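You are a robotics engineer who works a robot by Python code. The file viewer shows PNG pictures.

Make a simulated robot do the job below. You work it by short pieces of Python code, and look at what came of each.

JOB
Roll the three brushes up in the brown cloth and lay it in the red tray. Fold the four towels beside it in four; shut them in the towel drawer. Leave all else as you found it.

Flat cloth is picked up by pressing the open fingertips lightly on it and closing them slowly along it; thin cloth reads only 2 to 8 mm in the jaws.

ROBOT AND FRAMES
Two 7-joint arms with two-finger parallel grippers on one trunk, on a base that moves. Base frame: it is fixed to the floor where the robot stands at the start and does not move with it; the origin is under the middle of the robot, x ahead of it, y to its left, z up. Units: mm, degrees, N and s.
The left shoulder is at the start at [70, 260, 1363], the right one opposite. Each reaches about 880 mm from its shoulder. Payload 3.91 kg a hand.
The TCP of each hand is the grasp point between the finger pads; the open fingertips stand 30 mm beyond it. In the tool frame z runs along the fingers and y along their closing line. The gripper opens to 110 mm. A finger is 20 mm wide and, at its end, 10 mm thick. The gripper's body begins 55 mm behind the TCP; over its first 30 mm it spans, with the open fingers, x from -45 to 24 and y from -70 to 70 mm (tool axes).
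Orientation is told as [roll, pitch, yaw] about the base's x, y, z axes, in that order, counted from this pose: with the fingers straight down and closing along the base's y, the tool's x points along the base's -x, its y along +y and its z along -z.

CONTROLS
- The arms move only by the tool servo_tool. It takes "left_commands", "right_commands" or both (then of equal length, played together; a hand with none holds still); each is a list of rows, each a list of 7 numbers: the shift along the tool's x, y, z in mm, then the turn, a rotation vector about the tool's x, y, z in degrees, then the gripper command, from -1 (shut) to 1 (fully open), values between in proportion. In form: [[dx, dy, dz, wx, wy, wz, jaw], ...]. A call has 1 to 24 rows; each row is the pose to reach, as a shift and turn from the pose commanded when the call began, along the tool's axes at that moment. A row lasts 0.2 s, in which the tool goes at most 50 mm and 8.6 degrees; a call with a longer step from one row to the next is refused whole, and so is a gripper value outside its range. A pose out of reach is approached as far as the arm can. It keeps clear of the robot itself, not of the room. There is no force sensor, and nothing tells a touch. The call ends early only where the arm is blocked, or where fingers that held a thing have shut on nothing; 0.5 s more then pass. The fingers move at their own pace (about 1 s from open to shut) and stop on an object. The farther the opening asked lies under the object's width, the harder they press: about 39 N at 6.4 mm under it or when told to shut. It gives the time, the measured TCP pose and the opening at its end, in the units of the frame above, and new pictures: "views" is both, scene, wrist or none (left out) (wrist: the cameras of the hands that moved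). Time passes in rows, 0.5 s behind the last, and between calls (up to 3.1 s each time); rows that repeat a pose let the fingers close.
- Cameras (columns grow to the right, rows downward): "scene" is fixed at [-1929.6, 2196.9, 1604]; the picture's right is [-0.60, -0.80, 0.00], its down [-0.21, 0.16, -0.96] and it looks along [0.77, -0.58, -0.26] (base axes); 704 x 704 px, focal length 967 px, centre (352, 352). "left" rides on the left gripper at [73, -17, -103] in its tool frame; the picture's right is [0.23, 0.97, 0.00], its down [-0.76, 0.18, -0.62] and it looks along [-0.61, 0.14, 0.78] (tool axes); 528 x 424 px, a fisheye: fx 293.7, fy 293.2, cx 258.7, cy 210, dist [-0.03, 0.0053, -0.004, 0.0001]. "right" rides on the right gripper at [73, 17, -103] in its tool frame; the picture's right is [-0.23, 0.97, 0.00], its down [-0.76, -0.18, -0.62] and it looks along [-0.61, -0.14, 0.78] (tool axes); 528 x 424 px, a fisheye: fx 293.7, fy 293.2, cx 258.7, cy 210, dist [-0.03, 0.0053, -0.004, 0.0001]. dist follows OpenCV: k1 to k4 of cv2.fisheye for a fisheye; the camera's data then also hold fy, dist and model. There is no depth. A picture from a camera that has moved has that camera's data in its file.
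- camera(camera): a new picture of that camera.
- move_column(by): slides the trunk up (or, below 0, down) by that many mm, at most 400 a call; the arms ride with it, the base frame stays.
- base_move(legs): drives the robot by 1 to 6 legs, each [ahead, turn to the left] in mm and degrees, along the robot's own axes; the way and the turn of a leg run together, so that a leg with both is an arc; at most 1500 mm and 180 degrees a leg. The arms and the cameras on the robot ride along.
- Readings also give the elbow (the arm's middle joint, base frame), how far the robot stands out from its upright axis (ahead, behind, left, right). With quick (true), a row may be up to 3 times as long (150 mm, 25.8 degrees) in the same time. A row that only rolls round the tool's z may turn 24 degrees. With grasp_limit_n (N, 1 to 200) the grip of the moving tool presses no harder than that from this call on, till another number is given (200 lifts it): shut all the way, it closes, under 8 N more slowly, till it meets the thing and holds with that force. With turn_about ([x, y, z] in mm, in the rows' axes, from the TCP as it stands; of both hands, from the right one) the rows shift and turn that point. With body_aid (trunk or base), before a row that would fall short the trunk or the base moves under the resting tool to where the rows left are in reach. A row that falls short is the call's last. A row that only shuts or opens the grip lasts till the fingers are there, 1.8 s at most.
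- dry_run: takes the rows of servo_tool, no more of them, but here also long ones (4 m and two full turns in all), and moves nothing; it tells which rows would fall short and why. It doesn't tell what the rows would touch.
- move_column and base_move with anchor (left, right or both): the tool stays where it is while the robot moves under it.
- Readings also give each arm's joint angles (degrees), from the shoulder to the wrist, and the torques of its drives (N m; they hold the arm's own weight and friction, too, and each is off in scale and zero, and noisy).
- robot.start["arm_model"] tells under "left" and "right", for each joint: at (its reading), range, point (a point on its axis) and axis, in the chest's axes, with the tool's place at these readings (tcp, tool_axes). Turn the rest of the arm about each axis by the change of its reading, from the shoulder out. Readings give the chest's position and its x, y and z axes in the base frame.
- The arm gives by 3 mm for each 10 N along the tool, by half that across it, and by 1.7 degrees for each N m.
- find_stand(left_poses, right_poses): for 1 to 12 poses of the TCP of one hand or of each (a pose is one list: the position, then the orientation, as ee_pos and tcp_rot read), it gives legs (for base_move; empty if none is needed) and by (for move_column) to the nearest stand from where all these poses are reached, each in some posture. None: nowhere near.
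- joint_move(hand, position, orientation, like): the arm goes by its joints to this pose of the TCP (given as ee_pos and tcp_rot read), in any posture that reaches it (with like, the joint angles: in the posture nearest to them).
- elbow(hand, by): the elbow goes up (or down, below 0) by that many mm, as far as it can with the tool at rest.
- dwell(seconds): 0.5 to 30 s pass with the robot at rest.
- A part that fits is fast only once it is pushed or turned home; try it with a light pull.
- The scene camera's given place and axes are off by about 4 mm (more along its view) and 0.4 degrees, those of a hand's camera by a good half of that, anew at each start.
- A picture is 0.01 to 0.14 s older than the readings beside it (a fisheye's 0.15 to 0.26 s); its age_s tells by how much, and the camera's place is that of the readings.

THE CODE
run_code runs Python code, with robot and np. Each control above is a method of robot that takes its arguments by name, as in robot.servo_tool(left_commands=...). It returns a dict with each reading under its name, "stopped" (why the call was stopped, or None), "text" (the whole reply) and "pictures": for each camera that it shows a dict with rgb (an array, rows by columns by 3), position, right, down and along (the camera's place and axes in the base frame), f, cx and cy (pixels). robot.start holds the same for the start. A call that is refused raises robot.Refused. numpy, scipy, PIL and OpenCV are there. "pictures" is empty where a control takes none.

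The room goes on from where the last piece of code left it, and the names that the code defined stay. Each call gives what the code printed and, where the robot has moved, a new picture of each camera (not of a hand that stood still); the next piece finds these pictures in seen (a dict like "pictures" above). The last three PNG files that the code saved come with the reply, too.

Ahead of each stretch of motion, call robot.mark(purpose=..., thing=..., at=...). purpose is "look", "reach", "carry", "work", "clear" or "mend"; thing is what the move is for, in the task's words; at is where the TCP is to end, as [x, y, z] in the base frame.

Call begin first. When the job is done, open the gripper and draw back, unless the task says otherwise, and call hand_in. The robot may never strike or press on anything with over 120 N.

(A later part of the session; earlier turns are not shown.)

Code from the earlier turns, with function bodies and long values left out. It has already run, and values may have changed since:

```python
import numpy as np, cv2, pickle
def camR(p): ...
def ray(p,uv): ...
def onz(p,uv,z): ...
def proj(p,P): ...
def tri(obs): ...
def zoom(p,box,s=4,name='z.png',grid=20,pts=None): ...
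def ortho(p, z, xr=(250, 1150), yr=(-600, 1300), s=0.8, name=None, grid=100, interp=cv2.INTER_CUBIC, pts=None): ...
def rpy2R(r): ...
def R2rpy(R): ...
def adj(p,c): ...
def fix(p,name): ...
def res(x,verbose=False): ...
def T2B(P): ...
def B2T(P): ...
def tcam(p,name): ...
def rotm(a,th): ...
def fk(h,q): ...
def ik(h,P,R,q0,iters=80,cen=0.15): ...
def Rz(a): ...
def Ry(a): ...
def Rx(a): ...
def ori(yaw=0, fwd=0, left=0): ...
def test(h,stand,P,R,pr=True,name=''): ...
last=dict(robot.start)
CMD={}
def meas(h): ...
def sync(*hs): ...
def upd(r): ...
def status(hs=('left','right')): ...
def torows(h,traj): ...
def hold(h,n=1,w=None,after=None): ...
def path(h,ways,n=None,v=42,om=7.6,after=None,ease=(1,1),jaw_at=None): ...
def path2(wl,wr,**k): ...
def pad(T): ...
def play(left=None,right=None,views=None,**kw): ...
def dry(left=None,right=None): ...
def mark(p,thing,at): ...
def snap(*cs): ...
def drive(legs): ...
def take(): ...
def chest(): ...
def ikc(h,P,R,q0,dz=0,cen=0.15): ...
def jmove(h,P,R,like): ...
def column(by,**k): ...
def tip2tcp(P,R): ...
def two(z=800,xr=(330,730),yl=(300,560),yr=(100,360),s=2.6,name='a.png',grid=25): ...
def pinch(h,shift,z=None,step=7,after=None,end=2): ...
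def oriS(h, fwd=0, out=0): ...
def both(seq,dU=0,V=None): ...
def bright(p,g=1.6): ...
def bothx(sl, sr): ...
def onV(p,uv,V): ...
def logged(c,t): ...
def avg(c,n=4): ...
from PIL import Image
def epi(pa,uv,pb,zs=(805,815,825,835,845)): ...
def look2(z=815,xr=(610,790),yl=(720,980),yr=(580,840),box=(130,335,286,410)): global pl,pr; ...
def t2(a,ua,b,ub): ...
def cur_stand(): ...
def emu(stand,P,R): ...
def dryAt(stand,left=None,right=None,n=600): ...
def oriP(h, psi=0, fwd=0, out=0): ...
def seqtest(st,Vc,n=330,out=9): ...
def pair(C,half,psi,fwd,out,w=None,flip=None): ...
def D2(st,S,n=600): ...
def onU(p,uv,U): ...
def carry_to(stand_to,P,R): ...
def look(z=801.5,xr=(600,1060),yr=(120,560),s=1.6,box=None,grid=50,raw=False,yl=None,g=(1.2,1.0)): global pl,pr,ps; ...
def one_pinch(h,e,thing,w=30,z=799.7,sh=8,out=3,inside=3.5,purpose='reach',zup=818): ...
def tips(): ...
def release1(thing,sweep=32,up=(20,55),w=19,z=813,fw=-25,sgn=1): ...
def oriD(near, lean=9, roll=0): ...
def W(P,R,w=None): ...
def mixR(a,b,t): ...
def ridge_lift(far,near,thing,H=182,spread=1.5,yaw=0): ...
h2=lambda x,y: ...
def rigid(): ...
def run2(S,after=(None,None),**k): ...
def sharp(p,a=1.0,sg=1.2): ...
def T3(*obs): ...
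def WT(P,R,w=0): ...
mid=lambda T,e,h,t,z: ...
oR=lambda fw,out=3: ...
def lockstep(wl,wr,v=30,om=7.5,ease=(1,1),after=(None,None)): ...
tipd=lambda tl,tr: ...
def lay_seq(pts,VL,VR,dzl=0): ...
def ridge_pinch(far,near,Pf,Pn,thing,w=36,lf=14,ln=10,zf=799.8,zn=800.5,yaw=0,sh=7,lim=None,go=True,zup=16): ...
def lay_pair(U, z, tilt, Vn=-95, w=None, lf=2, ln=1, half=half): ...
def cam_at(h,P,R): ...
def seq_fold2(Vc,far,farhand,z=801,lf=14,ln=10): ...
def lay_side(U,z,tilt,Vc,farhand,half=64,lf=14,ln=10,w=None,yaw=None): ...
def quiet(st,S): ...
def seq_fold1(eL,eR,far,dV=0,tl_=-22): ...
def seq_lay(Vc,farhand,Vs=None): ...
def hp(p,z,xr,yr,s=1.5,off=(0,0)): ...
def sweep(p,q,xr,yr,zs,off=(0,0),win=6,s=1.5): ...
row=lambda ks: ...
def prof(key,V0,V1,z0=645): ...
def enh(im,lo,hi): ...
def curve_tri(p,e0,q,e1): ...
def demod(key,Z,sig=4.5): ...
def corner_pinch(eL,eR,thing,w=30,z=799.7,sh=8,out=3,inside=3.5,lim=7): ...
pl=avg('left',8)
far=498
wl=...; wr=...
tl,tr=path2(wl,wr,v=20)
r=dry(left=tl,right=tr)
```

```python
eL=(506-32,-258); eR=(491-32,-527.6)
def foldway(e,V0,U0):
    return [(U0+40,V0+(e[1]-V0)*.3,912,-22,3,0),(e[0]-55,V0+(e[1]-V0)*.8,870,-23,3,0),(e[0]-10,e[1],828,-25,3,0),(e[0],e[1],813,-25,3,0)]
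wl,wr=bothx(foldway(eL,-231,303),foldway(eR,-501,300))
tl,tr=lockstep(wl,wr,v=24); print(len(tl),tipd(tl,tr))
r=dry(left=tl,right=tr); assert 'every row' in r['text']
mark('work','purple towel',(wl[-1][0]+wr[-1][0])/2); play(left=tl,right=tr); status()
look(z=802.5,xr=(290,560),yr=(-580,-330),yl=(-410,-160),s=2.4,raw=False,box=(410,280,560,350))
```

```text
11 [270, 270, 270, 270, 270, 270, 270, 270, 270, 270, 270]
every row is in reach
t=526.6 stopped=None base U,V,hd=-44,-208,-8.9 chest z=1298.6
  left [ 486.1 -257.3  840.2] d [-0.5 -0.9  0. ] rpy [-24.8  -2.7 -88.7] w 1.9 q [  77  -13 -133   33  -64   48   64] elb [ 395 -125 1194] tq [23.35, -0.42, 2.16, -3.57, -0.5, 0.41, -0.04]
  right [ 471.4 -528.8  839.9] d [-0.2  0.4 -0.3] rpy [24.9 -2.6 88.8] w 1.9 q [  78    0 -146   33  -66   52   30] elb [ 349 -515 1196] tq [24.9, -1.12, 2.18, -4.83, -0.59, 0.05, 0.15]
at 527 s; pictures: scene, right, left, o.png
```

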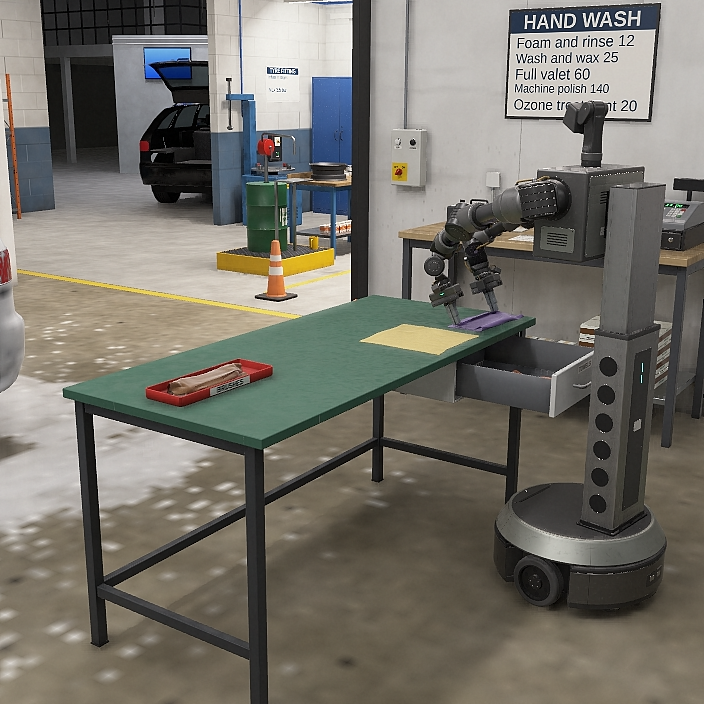

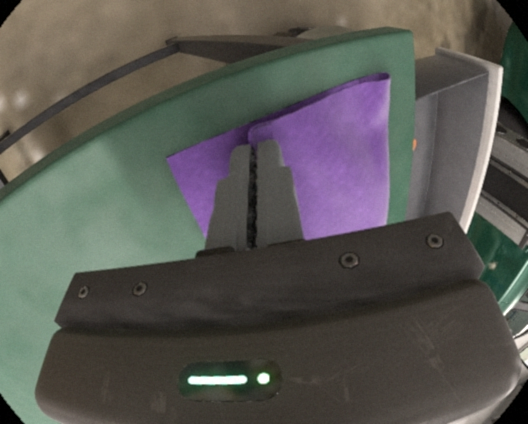

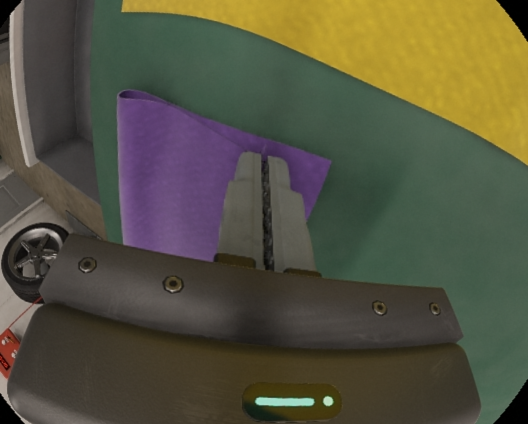

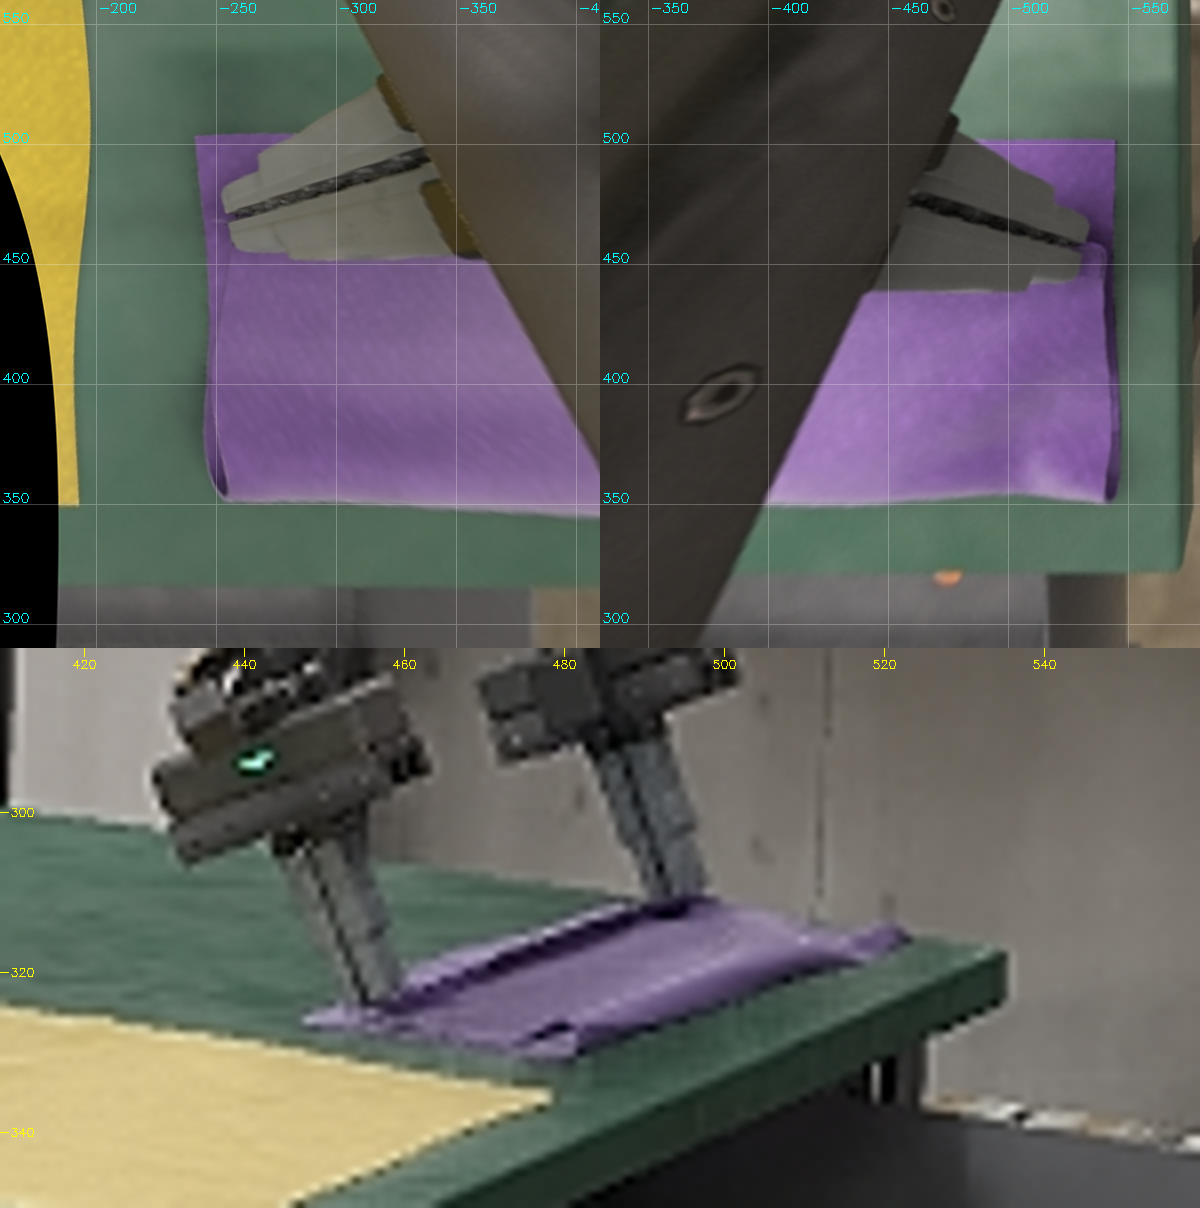

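```python
def release1(thing,sweep=32,up=(20,55),w=19,z=813,fw=-25,pre=(0,0)):
    T=[t+[p,0,0] for t,p in zip(tips(),pre)]
    tl=[];tr=[]
    if any(pre):
        a,b=bothx(*[[(t[0],t[1],z,fw,3,0)] for t in T]); tl+=a; tr+=b
    for du,ww in((2,w),(6,w),(11,w)):
        a,b=bothx(*[[(t[0]+du,t[1],z,fw,3,ww)] for t in T]); tl+=a; tr+=b
    wl,wr=bothx(*[[(t[0]+sweep,t[1],z,fw+5,3,w),(t[0]+(sweep+8),t[1],z+14,fw+9,3,w+3),(t[0]+up[0],t[1],z+up[1],fw*.3,3,w+10)] for t in T])
    a,b=path2(wl,wr,after=(tl,tr),v=14,ease=(0,1)); tl+=a; tr+=b
    r=dry(left=tl,right=tr); assert 'every row' in r['text']
    mark('clear',thing,(wl[-1][0]+wr[-1][0])/2)
    play(left=tl,right=tr); status()
release1('purple towel',pre=(0,5))
look(z=802,xr=(290,560),yr=(-580,-330),yl=(-410,-160),s=2.4,raw=False,box=(410,280,560,350))
```

```text
right hand would fall short: row 1, 2, 3, 4, 5 (row 1: joint 3 at its end (1 is at the shoulder); short by 4.0 mm and 0.0 degrees; another posture of the arm reaches the last pose; with body_aid the robot looks for a place from which the rows are in reach)
Traceback (most recent call last):
  File "code236", line 13, in <module>
    release1('purple towel',pre=(0,5))
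    ~~~~~~~~^^^^^^^^^^^^^^^^^^^^^^^^^^
  File "code236", line 10, in release1
    r=dry(left=tl,right=tr); assert 'every row' in r['text']
                                    ^^^^^^^^^^^^^^^^^^^^^^^^
AssertionError
at 527 s; pictures: scene
```

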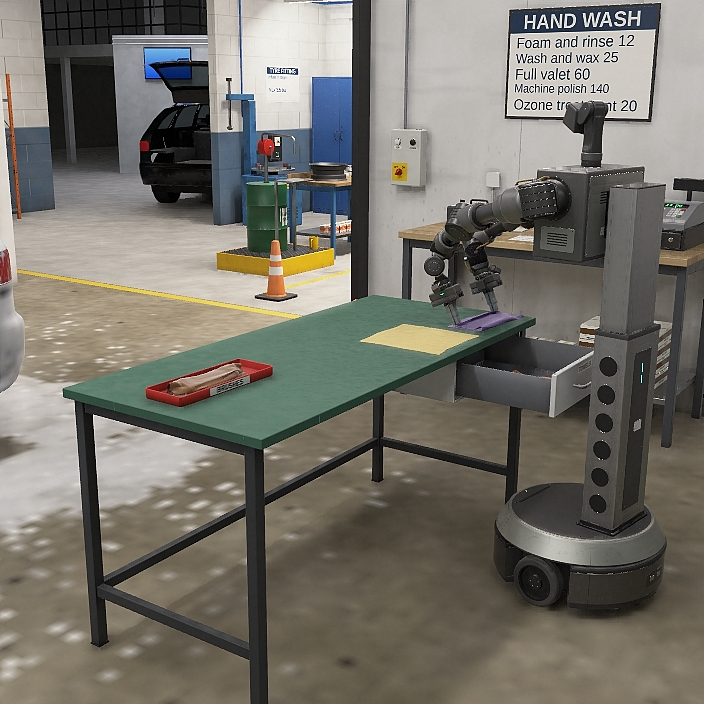

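```python
def release1(thing,sweep=32,up=(20,55),w=19,z=813,fws=(-23,-22.5,-21.5,-20,-16,-13,-6),pre=(0,0)):
    T=[t+[p,0,0] for t,p in zip(tips(),pre)]
    tl=[];tr=[]
    if any(pre):
        a,b=bothx(*[[(t[0],t[1],z,fws[0],3,0)] for t in T]); tl+=a; tr+=b
    for du,fw in zip((2,6,11),fws[1:4]):
        a,b=bothx(*[[(t[0]+du,t[1],z,fw,3,w)] for t in T]); tl+=a; tr+=b
    wl,wr=bothx(*[[(t[0]+sweep,t[1],z-.5,fws[4],3,w),(t[0]+(sweep+8),t[1],z+14,fws[5],3,w+3),(t[0]+up[0],t[1],z+up[1],fws[6],3,w+10)] for t in T])
    a,b=path2(wl,wr,after=(tl,tr),v=14,ease=(0,1)); tl+=a; tr+=b
    r=dry(left=tl,right=tr); assert 'every row' in r['text']
    mark('clear',thing,(wl[-1][0]+wr[-1][0])/2)
    play(left=tl,right=tr); status()
release1('purple towel',pre=(0,5))
look(z=802,xr=(290,560),yr=(-580,-330),yl=(-410,-160),s=2.4,raw=False,box=(410,280,560,350))
```

```text
every row is in reach
t=529.3 stopped=None base U,V,hd=-44,-208,-8.9 chest z=1298.9
  left [ 497.2 -256.1  898. ] d [0.1 0.4 0.2] rpy [ -5.8  -2.9 -89.6] w 28.5 q [  86    1 -114   70  -64   10   80] elb [ 437  -43 1258] tq [22.17, -0.32, 6.22, -1.55, -0.18, 0.33, -0.12]
  right [ 487.7 -528.4  897.8] d [0.5 0.8 0. ] rpy [ 6.1 -2.9 89.8] w 28.5 q [  88   21 -118   72  -64   13   44] elb [ 326 -641 1269] tq [23.46, -0.79, 5.7, -2.98, -0.12, 0.16, 0.02]
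at 529 s; pictures: scene, right, left, o.png
```

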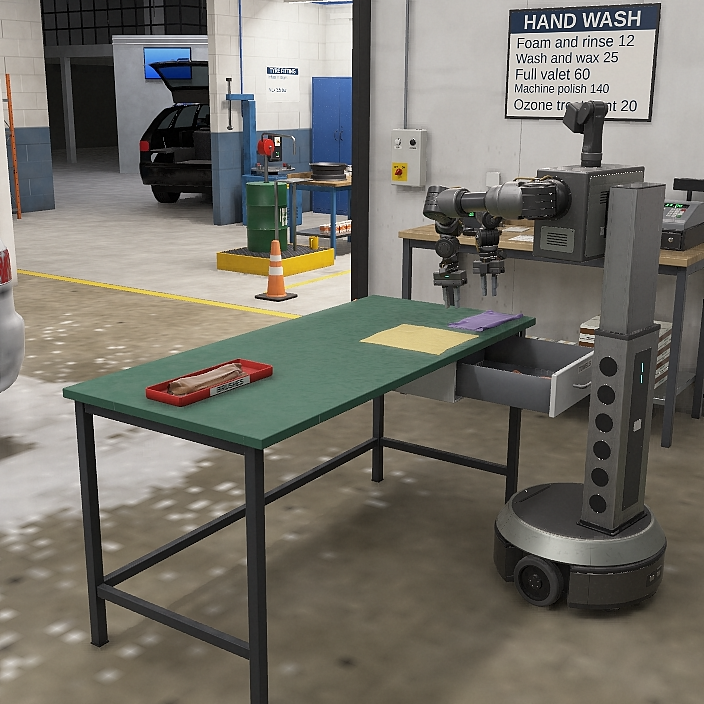

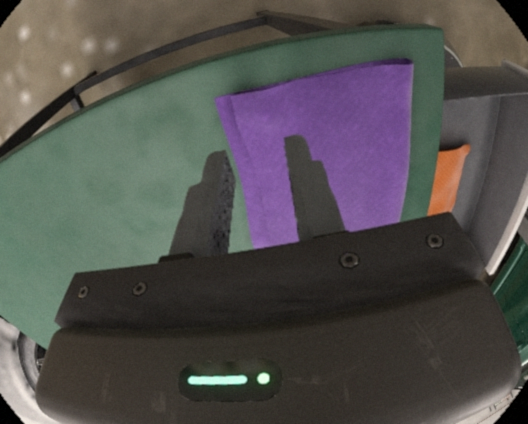

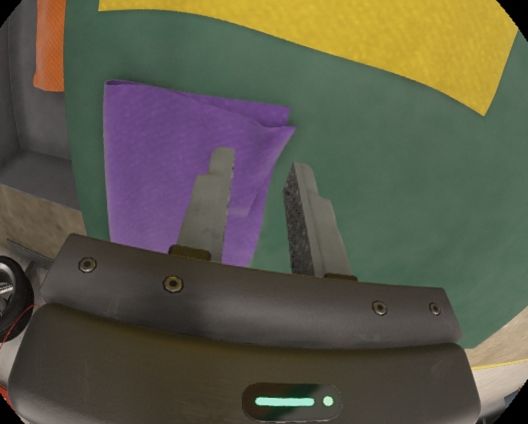

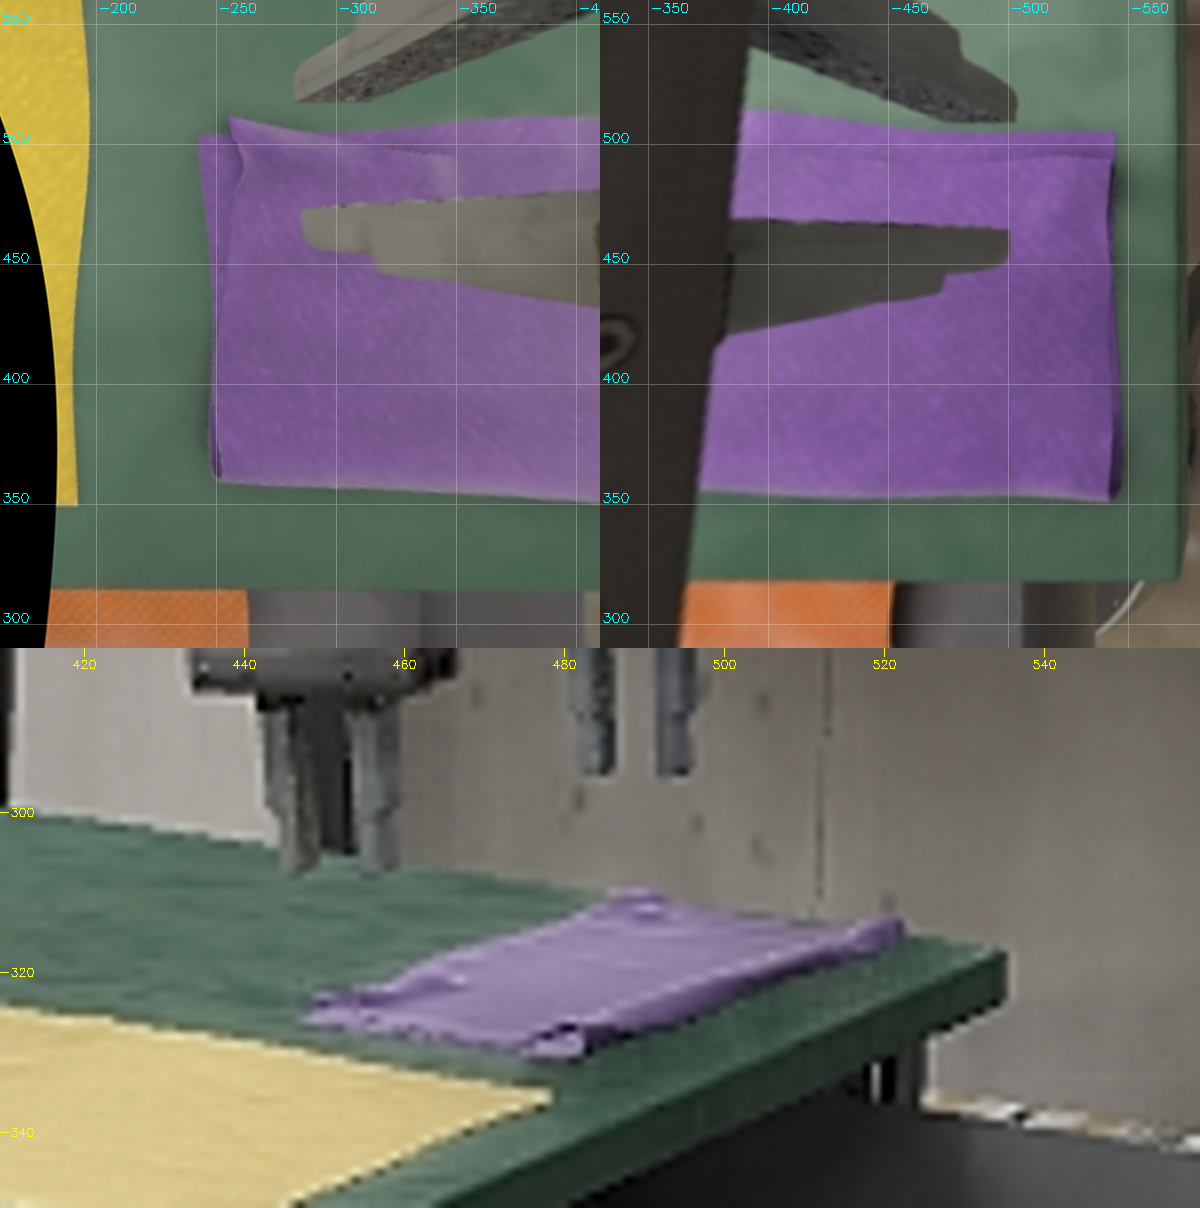

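```python
def to_depth(far,near,Pf,Pn,thing,z=846,lf=14,ln=10,w=38,yaw=0):
    Rf=Rz(yaw)@oriD(False,lf); Rn=Rz(yaw)@oriD(True,ln); T=dict(zip(('left','right'),tips()))
    Pf=np.r_[Pf,z]; Pn=np.r_[Pn,z]
    mf=T[far]+(Pf-T[far])*[.7,.45,.3]; mn=T[near]+(Pn-T[near])*[.8,.42,.3]
    ws={far:[W(mf,mixR(CMD[far][1],Rf,.5),34),W(Pf,Rf,w)],near:[W(mn,mixR(CMD[near][1],Rn,.5),34),W(Pn,Rn,w)]}
    tl,tr=lockstep(ws['left'],ws['right'],v=30,om=8.0); print(len(tl))
    r=dry(left=tl,right=tr); assert 'every row' in r['text']
    mark('reach',thing,(Pf+Pn)/2+[0,0,30]); play(left=tl,right=tr); status()
to_depth('right','left',(495,-395),(366,-395),'purple towel')
look(z=802,xr=(300,560),yr=(-570,-220),s=1.9,raw=False,box=(410,240,560,350))
```

```text
14
every row is in reach
t=532.5 stopped=None base U,V,hd=-44,-208,-8.9 chest z=1298.3
  left [ 360.6 -394.8  875.5] d [-0.2  0.2 -0. ] rpy [ -0.3  10.  180. ] w 37.4 q [  82  -24 -116   74  -69  -10   18] elb [ 366 -191 1236] tq [18.34, -0.55, 6.43, -0.63, -0.35, 0.01, -0.06]
  right [ 502.4 -394.7  875.5] d [0.2 0.3 0.4] rpy [  0.2 -13.9 179.9] w 37.7 q [  85   -5 -129   49  -65   31  -41] elb [ 361 -477 1245] tq [24.83, -1.11, 4.86, -3.26, -0.28, 0.05, 0.01]
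at 532 s; pictures: scene, right, left, o.png
```

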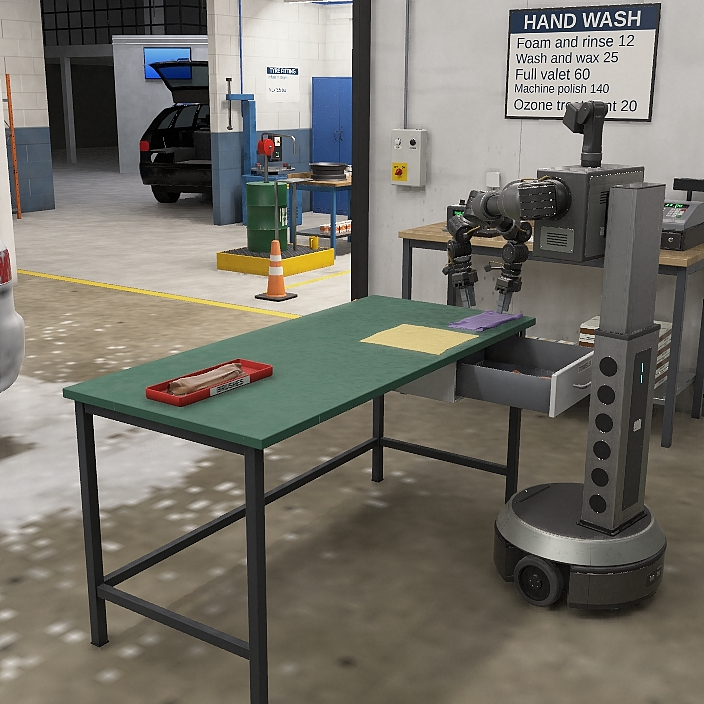

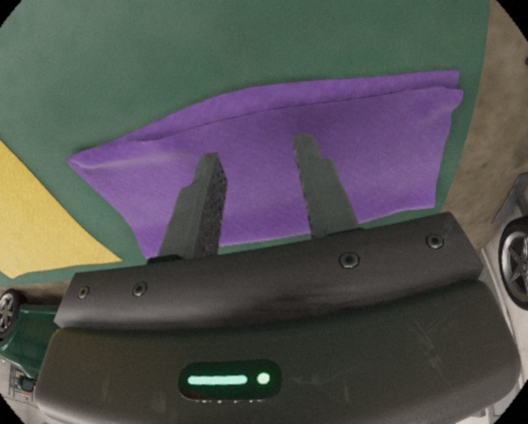

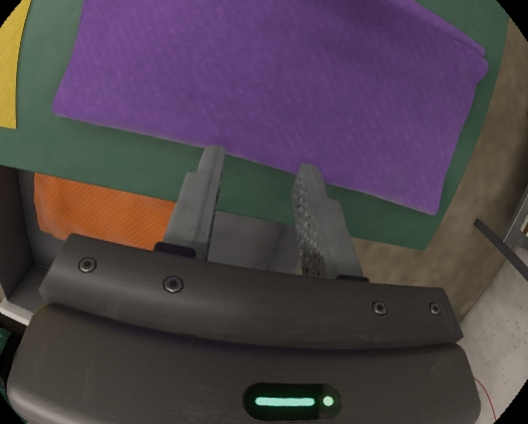

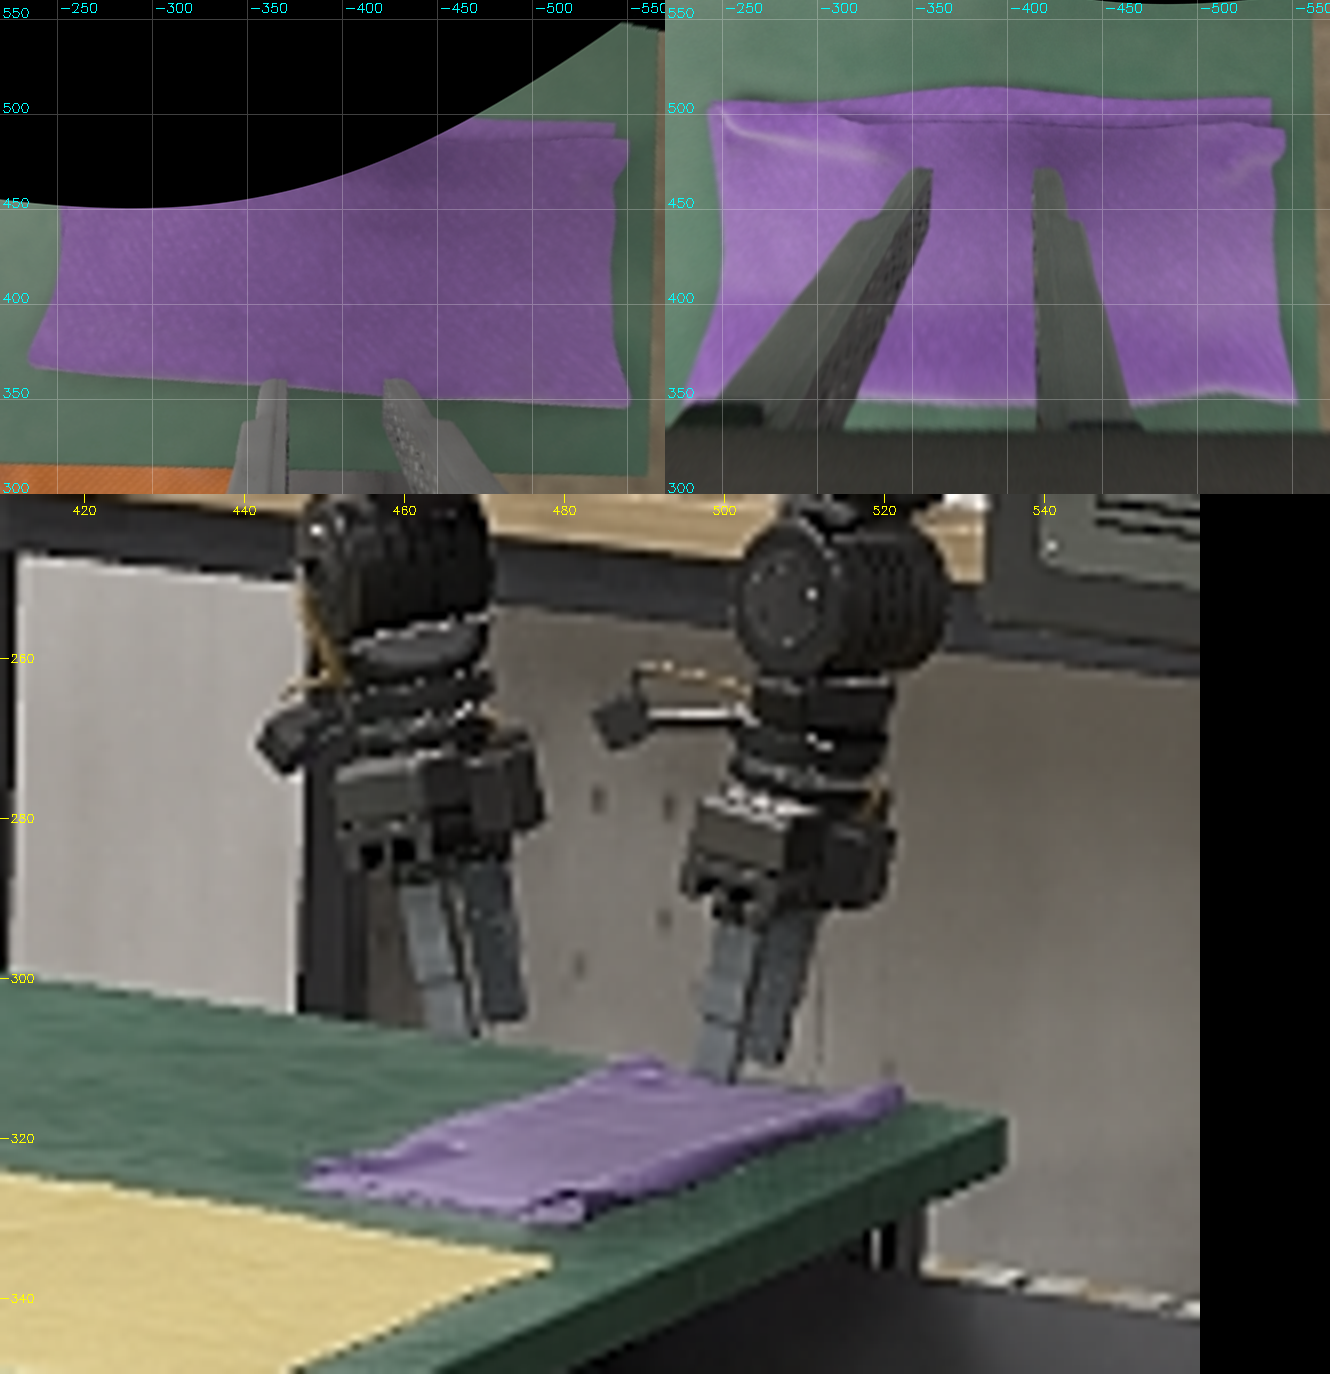

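```python
cf,cn,Rf,Rn=ridge_pinch('right','left',(509.5,-392),(360,-395),'purple towel',w=38,lf=14,ln=10,zf=799.6,zn=799.7,yaw=1.2,lim=8,sh=7)
look(z=802,xr=(300,560),yr=(-570,-220),s=1.9,raw=False,box=(410,240,560,350))
```

```text
every row is in reach
t=535.3 stopped=None base U,V,hd=-44,-208,-8.9 chest z=1299.0
  left [ 363.3 -388.8  833.1] d [-1.2 -0.9  2.1] rpy [   0.    10.  -178.6] w 11.8 q [  74  -22 -117   68  -68  -16   13] elb [ 360 -183 1195] tq [15.29, -1.77, 4.17, -0.21, -0.48, 0.2, -0.11]
  right [ 506.8 -384.8  832.9] d [-0.1  0.3  1.8] rpy [   0.1  -13.8 -178.9] w 12.2 q [  78  -12 -138   35  -62   38  -44] elb [ 350 -436 1202] tq [22.11, -3.19, 2.92, -3.87, 0.08, -0.26, 0.12]
at 536 s; pictures: scene, right, left, o.png
```

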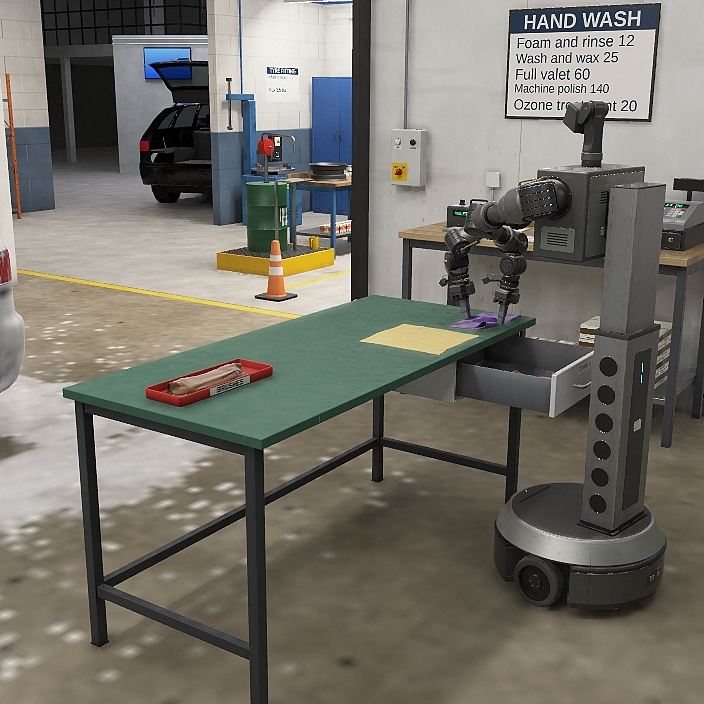

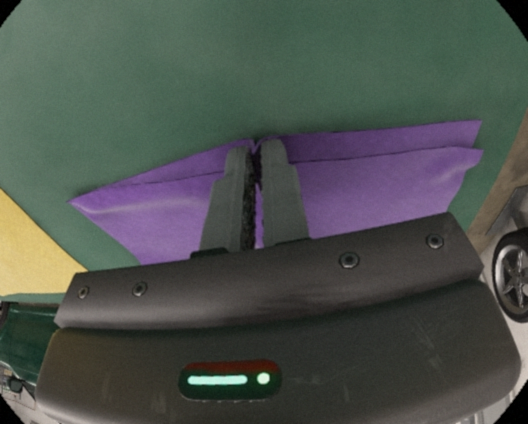

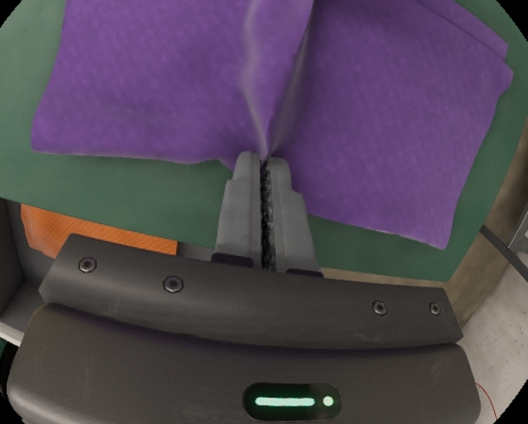

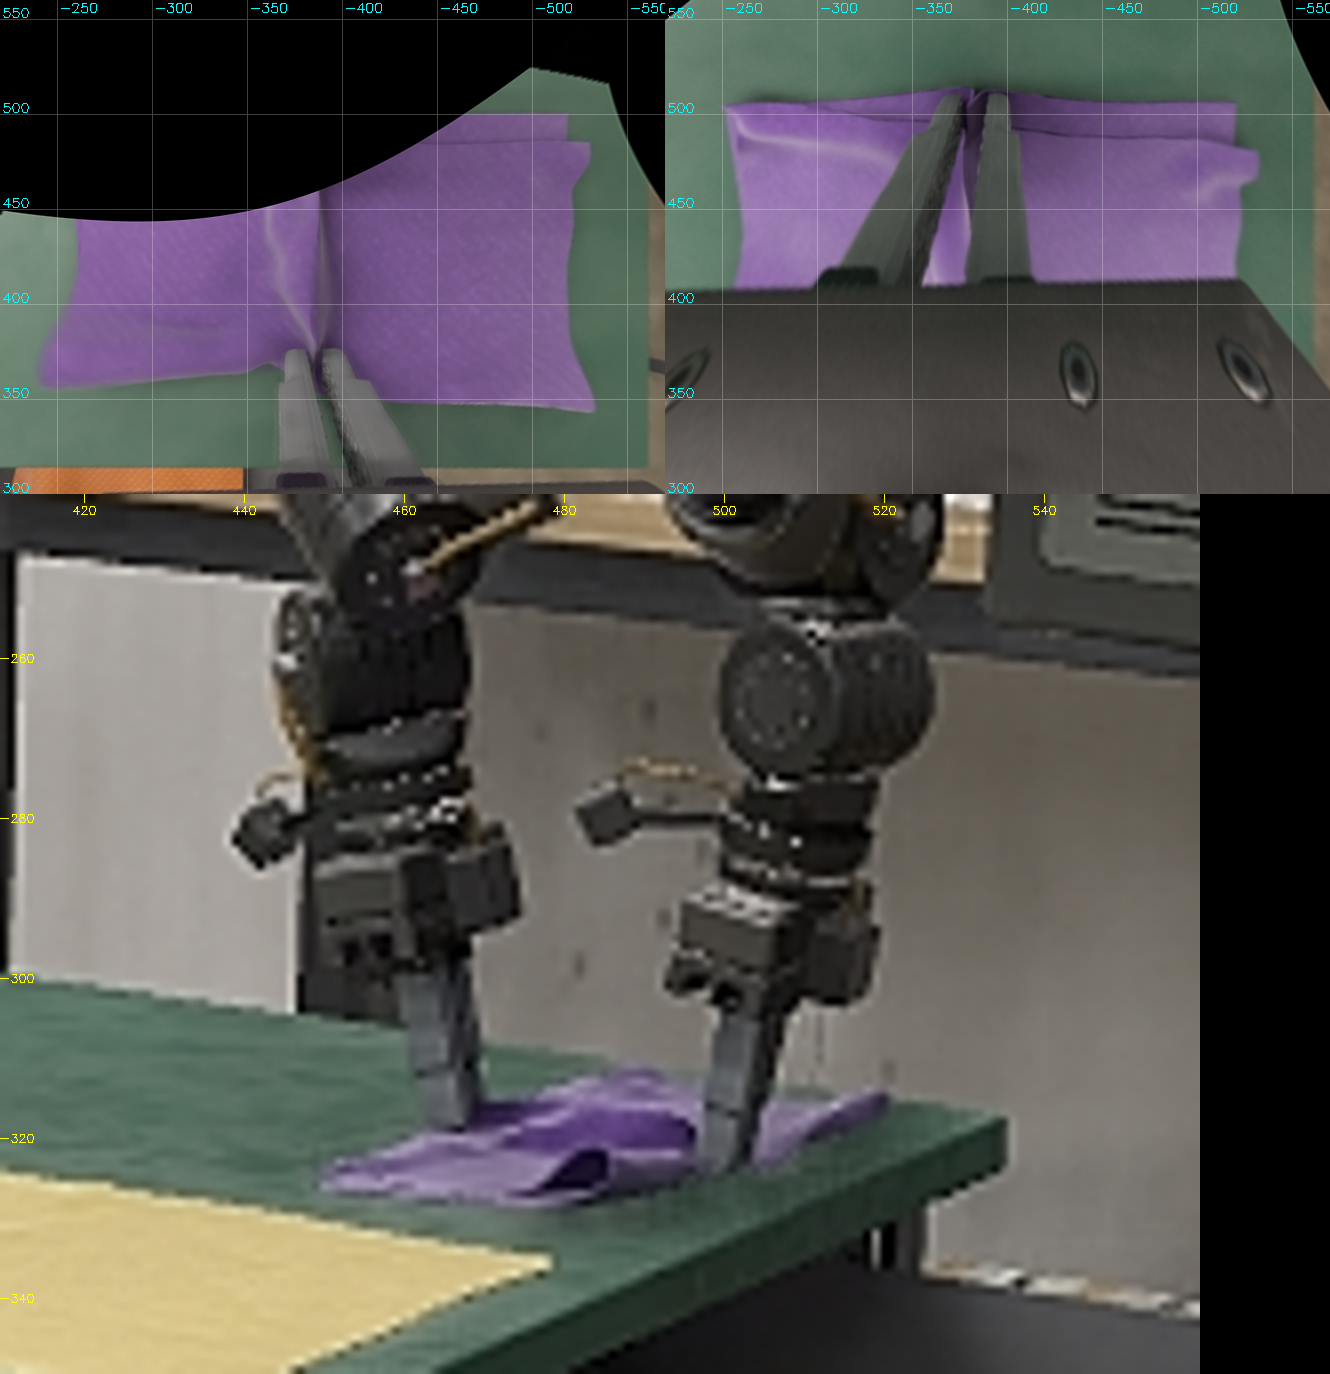

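```python
snap('left'); print(last['left_grip_width'],last['right_grip_width'])
assert last['left_grip_width']>1 and last['right_grip_width']>1
T=tips(); print(T)
wl=[W(T[0]+[-1,0,22],CMD['left'][1],0),W([T[0][0]-2,-386,972],CMD['left'][1],0)]
wr=[W(T[1]+[1,0,22],CMD['right'][1],0),W([T[1][0]+1.5,-385,972],CMD['right'][1],0)]
tl,tr=path2(wl,wr,v=20)
r=dry(left=tl,right=tr); assert 'every row' in r['text']
mark('work','purple towel',(wl[-1][0]+wr[-1][0])/2); play(left=tl,right=tr,grasp_limit_n=15); status()
ps=avg('scene',8); pl=avg('left',6); pr=avg('right',6)
a=zoom(bright(pl,1.4),(190,0,340,230),s=4,name=None); b=zoom(bright(pr,1.2),(180,40,330,270),s=4,name=None); c=zoom(ps,(430,245,550,330),s=10,name=None)
Image.fromarray(np.vstack([np.hstack([a,b]),c])).save('/tmp/z.png')
```

```text
11.8 12.2
[array([ 369.7, -387.8,  801.4]), array([ 499.7, -385.2,  802. ])]
every row is in reach
t=538.8 stopped=None base U,V,hd=-44,-208,-8.9 chest z=1299.0
  left [ 362.7 -386.2 1001.7] d [ 0.2 -0.   0.2] rpy [   0.    10.2 -178.7] w 3.3 q [  99  -21 -109   88  -73    0   29] elb [ 379 -176 1345] tq [17.02, 2.25, 7.2, -1.59, -0.11, 0.24, -0.11]
  right [ 508.  -384.8 1001.7] d [-0.4  0.1  0.6] rpy [  -0.3  -14.1 -178.8] w 3.3 q [  99   -3 -126   61  -71   37  -38] elb [ 363 -492 1342] tq [25.55, 0.92, 5.92, -4.48, -0.1, -0.15, 0.02]
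at 540 s; pictures: scene, right, left, z.png
```

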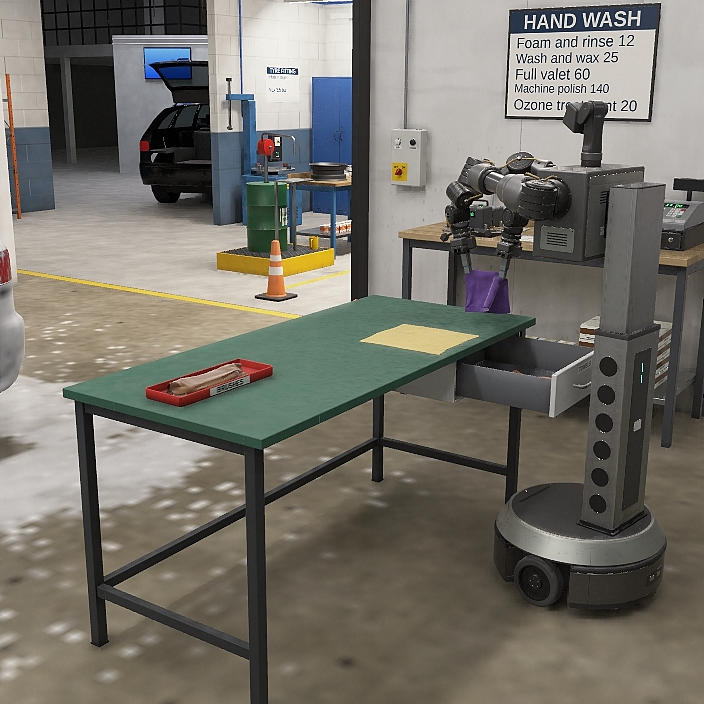

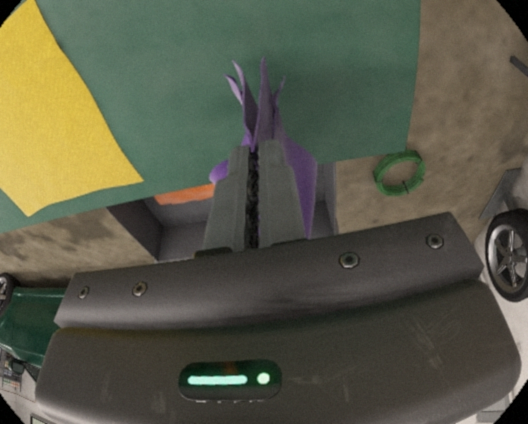

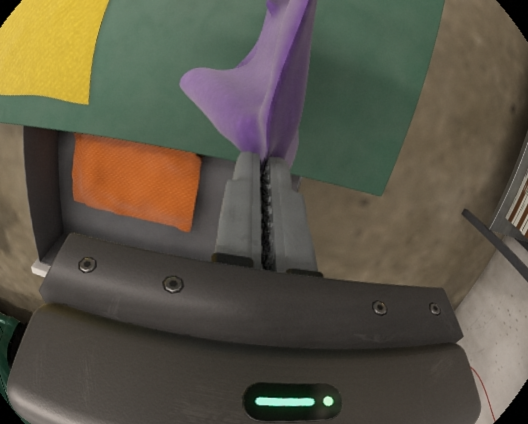

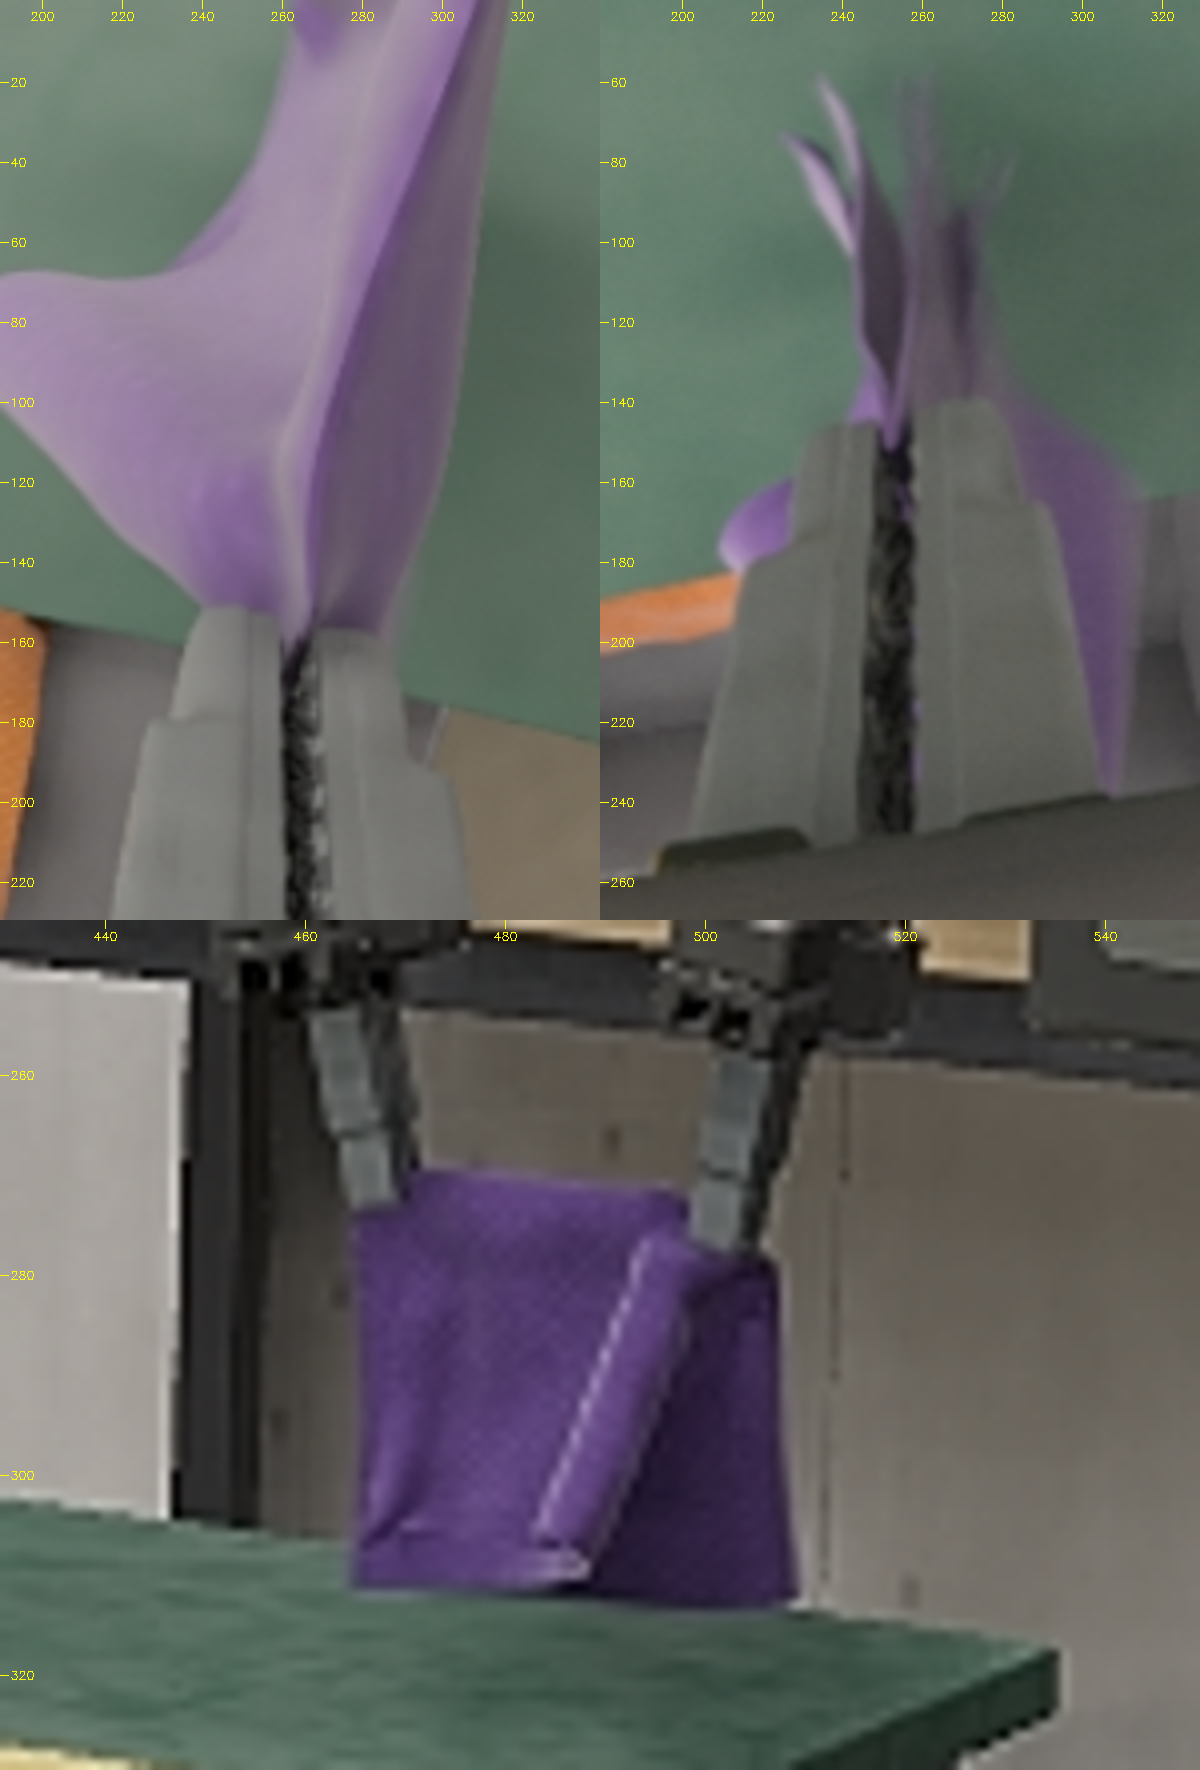

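```python
T=tips(); hf=np.linalg.norm(T[0]-T[1])/2; C0=(T[0]+T[1])/2; print(hf,C0)
Vc=-300
LS=lambda U,z,t,V=Vc,yaw=None,lf=8,ln=15,w=0:lay_side(U,z,t,V,'right',half=hf,lf=lf,ln=ln,w=w,yaw=yaw)
S1=[LS(385,965,0,-352,yaw=-38,lf=11,ln=13),LS(318,952,-3,-315,yaw=-76),LS(283,915,-2),LS(281,804,12)]
S2=[LS(256,792,12),LS(222,777,9)]
S3=[LS(184,748,0),LS(146,704,-11),LS(123,675,-17),LS(116,668,-18),LS(98,667,-22),LS(104,700,-20),LS(190,830,-8)]
print(quiet(cur_stand(),S1+S2+S3))
tl,tr=lockstep([s[0] for s in S1],[s[1] for s in S1],v=30,om=7.5); print(len(tl),tipd(tl,tr))
r=dry(left=tl,right=tr)
```

```text
66.72849982491459 [ 434.4 -385.5  972. ]
OK
19 [133, 133, 132, 133, 133, 133, 134, 133, 132, 132, 132, 134, 133, 133, 133, 133, 133, 133, 133]
every row is in reach
at 541 s; pictures: scene
```

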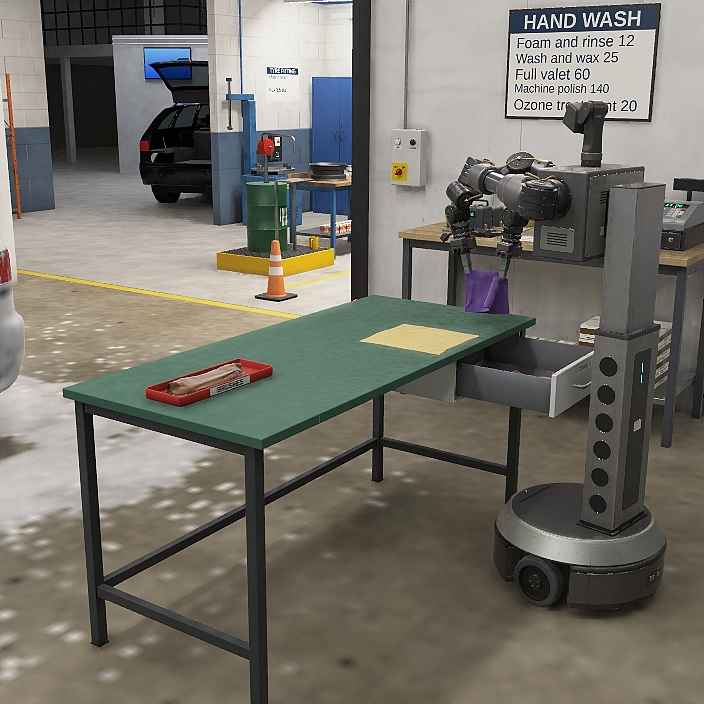

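```python
mark('carry','purple towel',(S3[3][0][0]+S3[3][1][0])/2); play(left=tl,right=tr); status()
def views(bl=(150,0,390,260),br=(140,0,380,260),box=(470,300,590,400),g=(1.5,1.3),s=3):
    global pl,pr,ps
    ps=avg('scene',6); pl=avg('left',4); pr=avg('right',4)
    a=zoom(bright(pl,g[0]),bl,s=s,name=None); b=zoom(bright(pr,g[1]),br,s=s,name=None); im=np.hstack([a,b])
    if box:
        c=zoom(ps,box,s=6,name=None); c=np.pad(c,((0,0),(0,im.shape[1]-c.shape[1]),(0,0))); im=np.vstack([im,c])
    Image.fromarray(im).save('/tmp/z.png')
views()
```

```text
t=544.9 stopped=None base U,V,hd=-44,-208,-8.9 chest z=1299.8
  left [ 274.5 -225.8  832.5] d [-0.5 -0.3  0.2] rpy [-12.3  14.4  86.8] w 3.0 q [  75    0 -128  120  -55  -49  -60] elb [ 421  -45 1186] tq [16.43, -0.45, 4.6, 3.08, -0.28, 0.0, -0.09]
  right [ 274.4 -370.8  833.2] d [-0.4  0.1  0.1] rpy [-12.   -7.7  91.8] w 3.3 q [  68   20 -113  122  -64  -46   85] elb [ 298 -632 1150] tq [17.01, 0.19, 6.1, 2.58, -0.11, -0.2, 0.05]
at 546 s; pictures: scene, right, left, z.png
```

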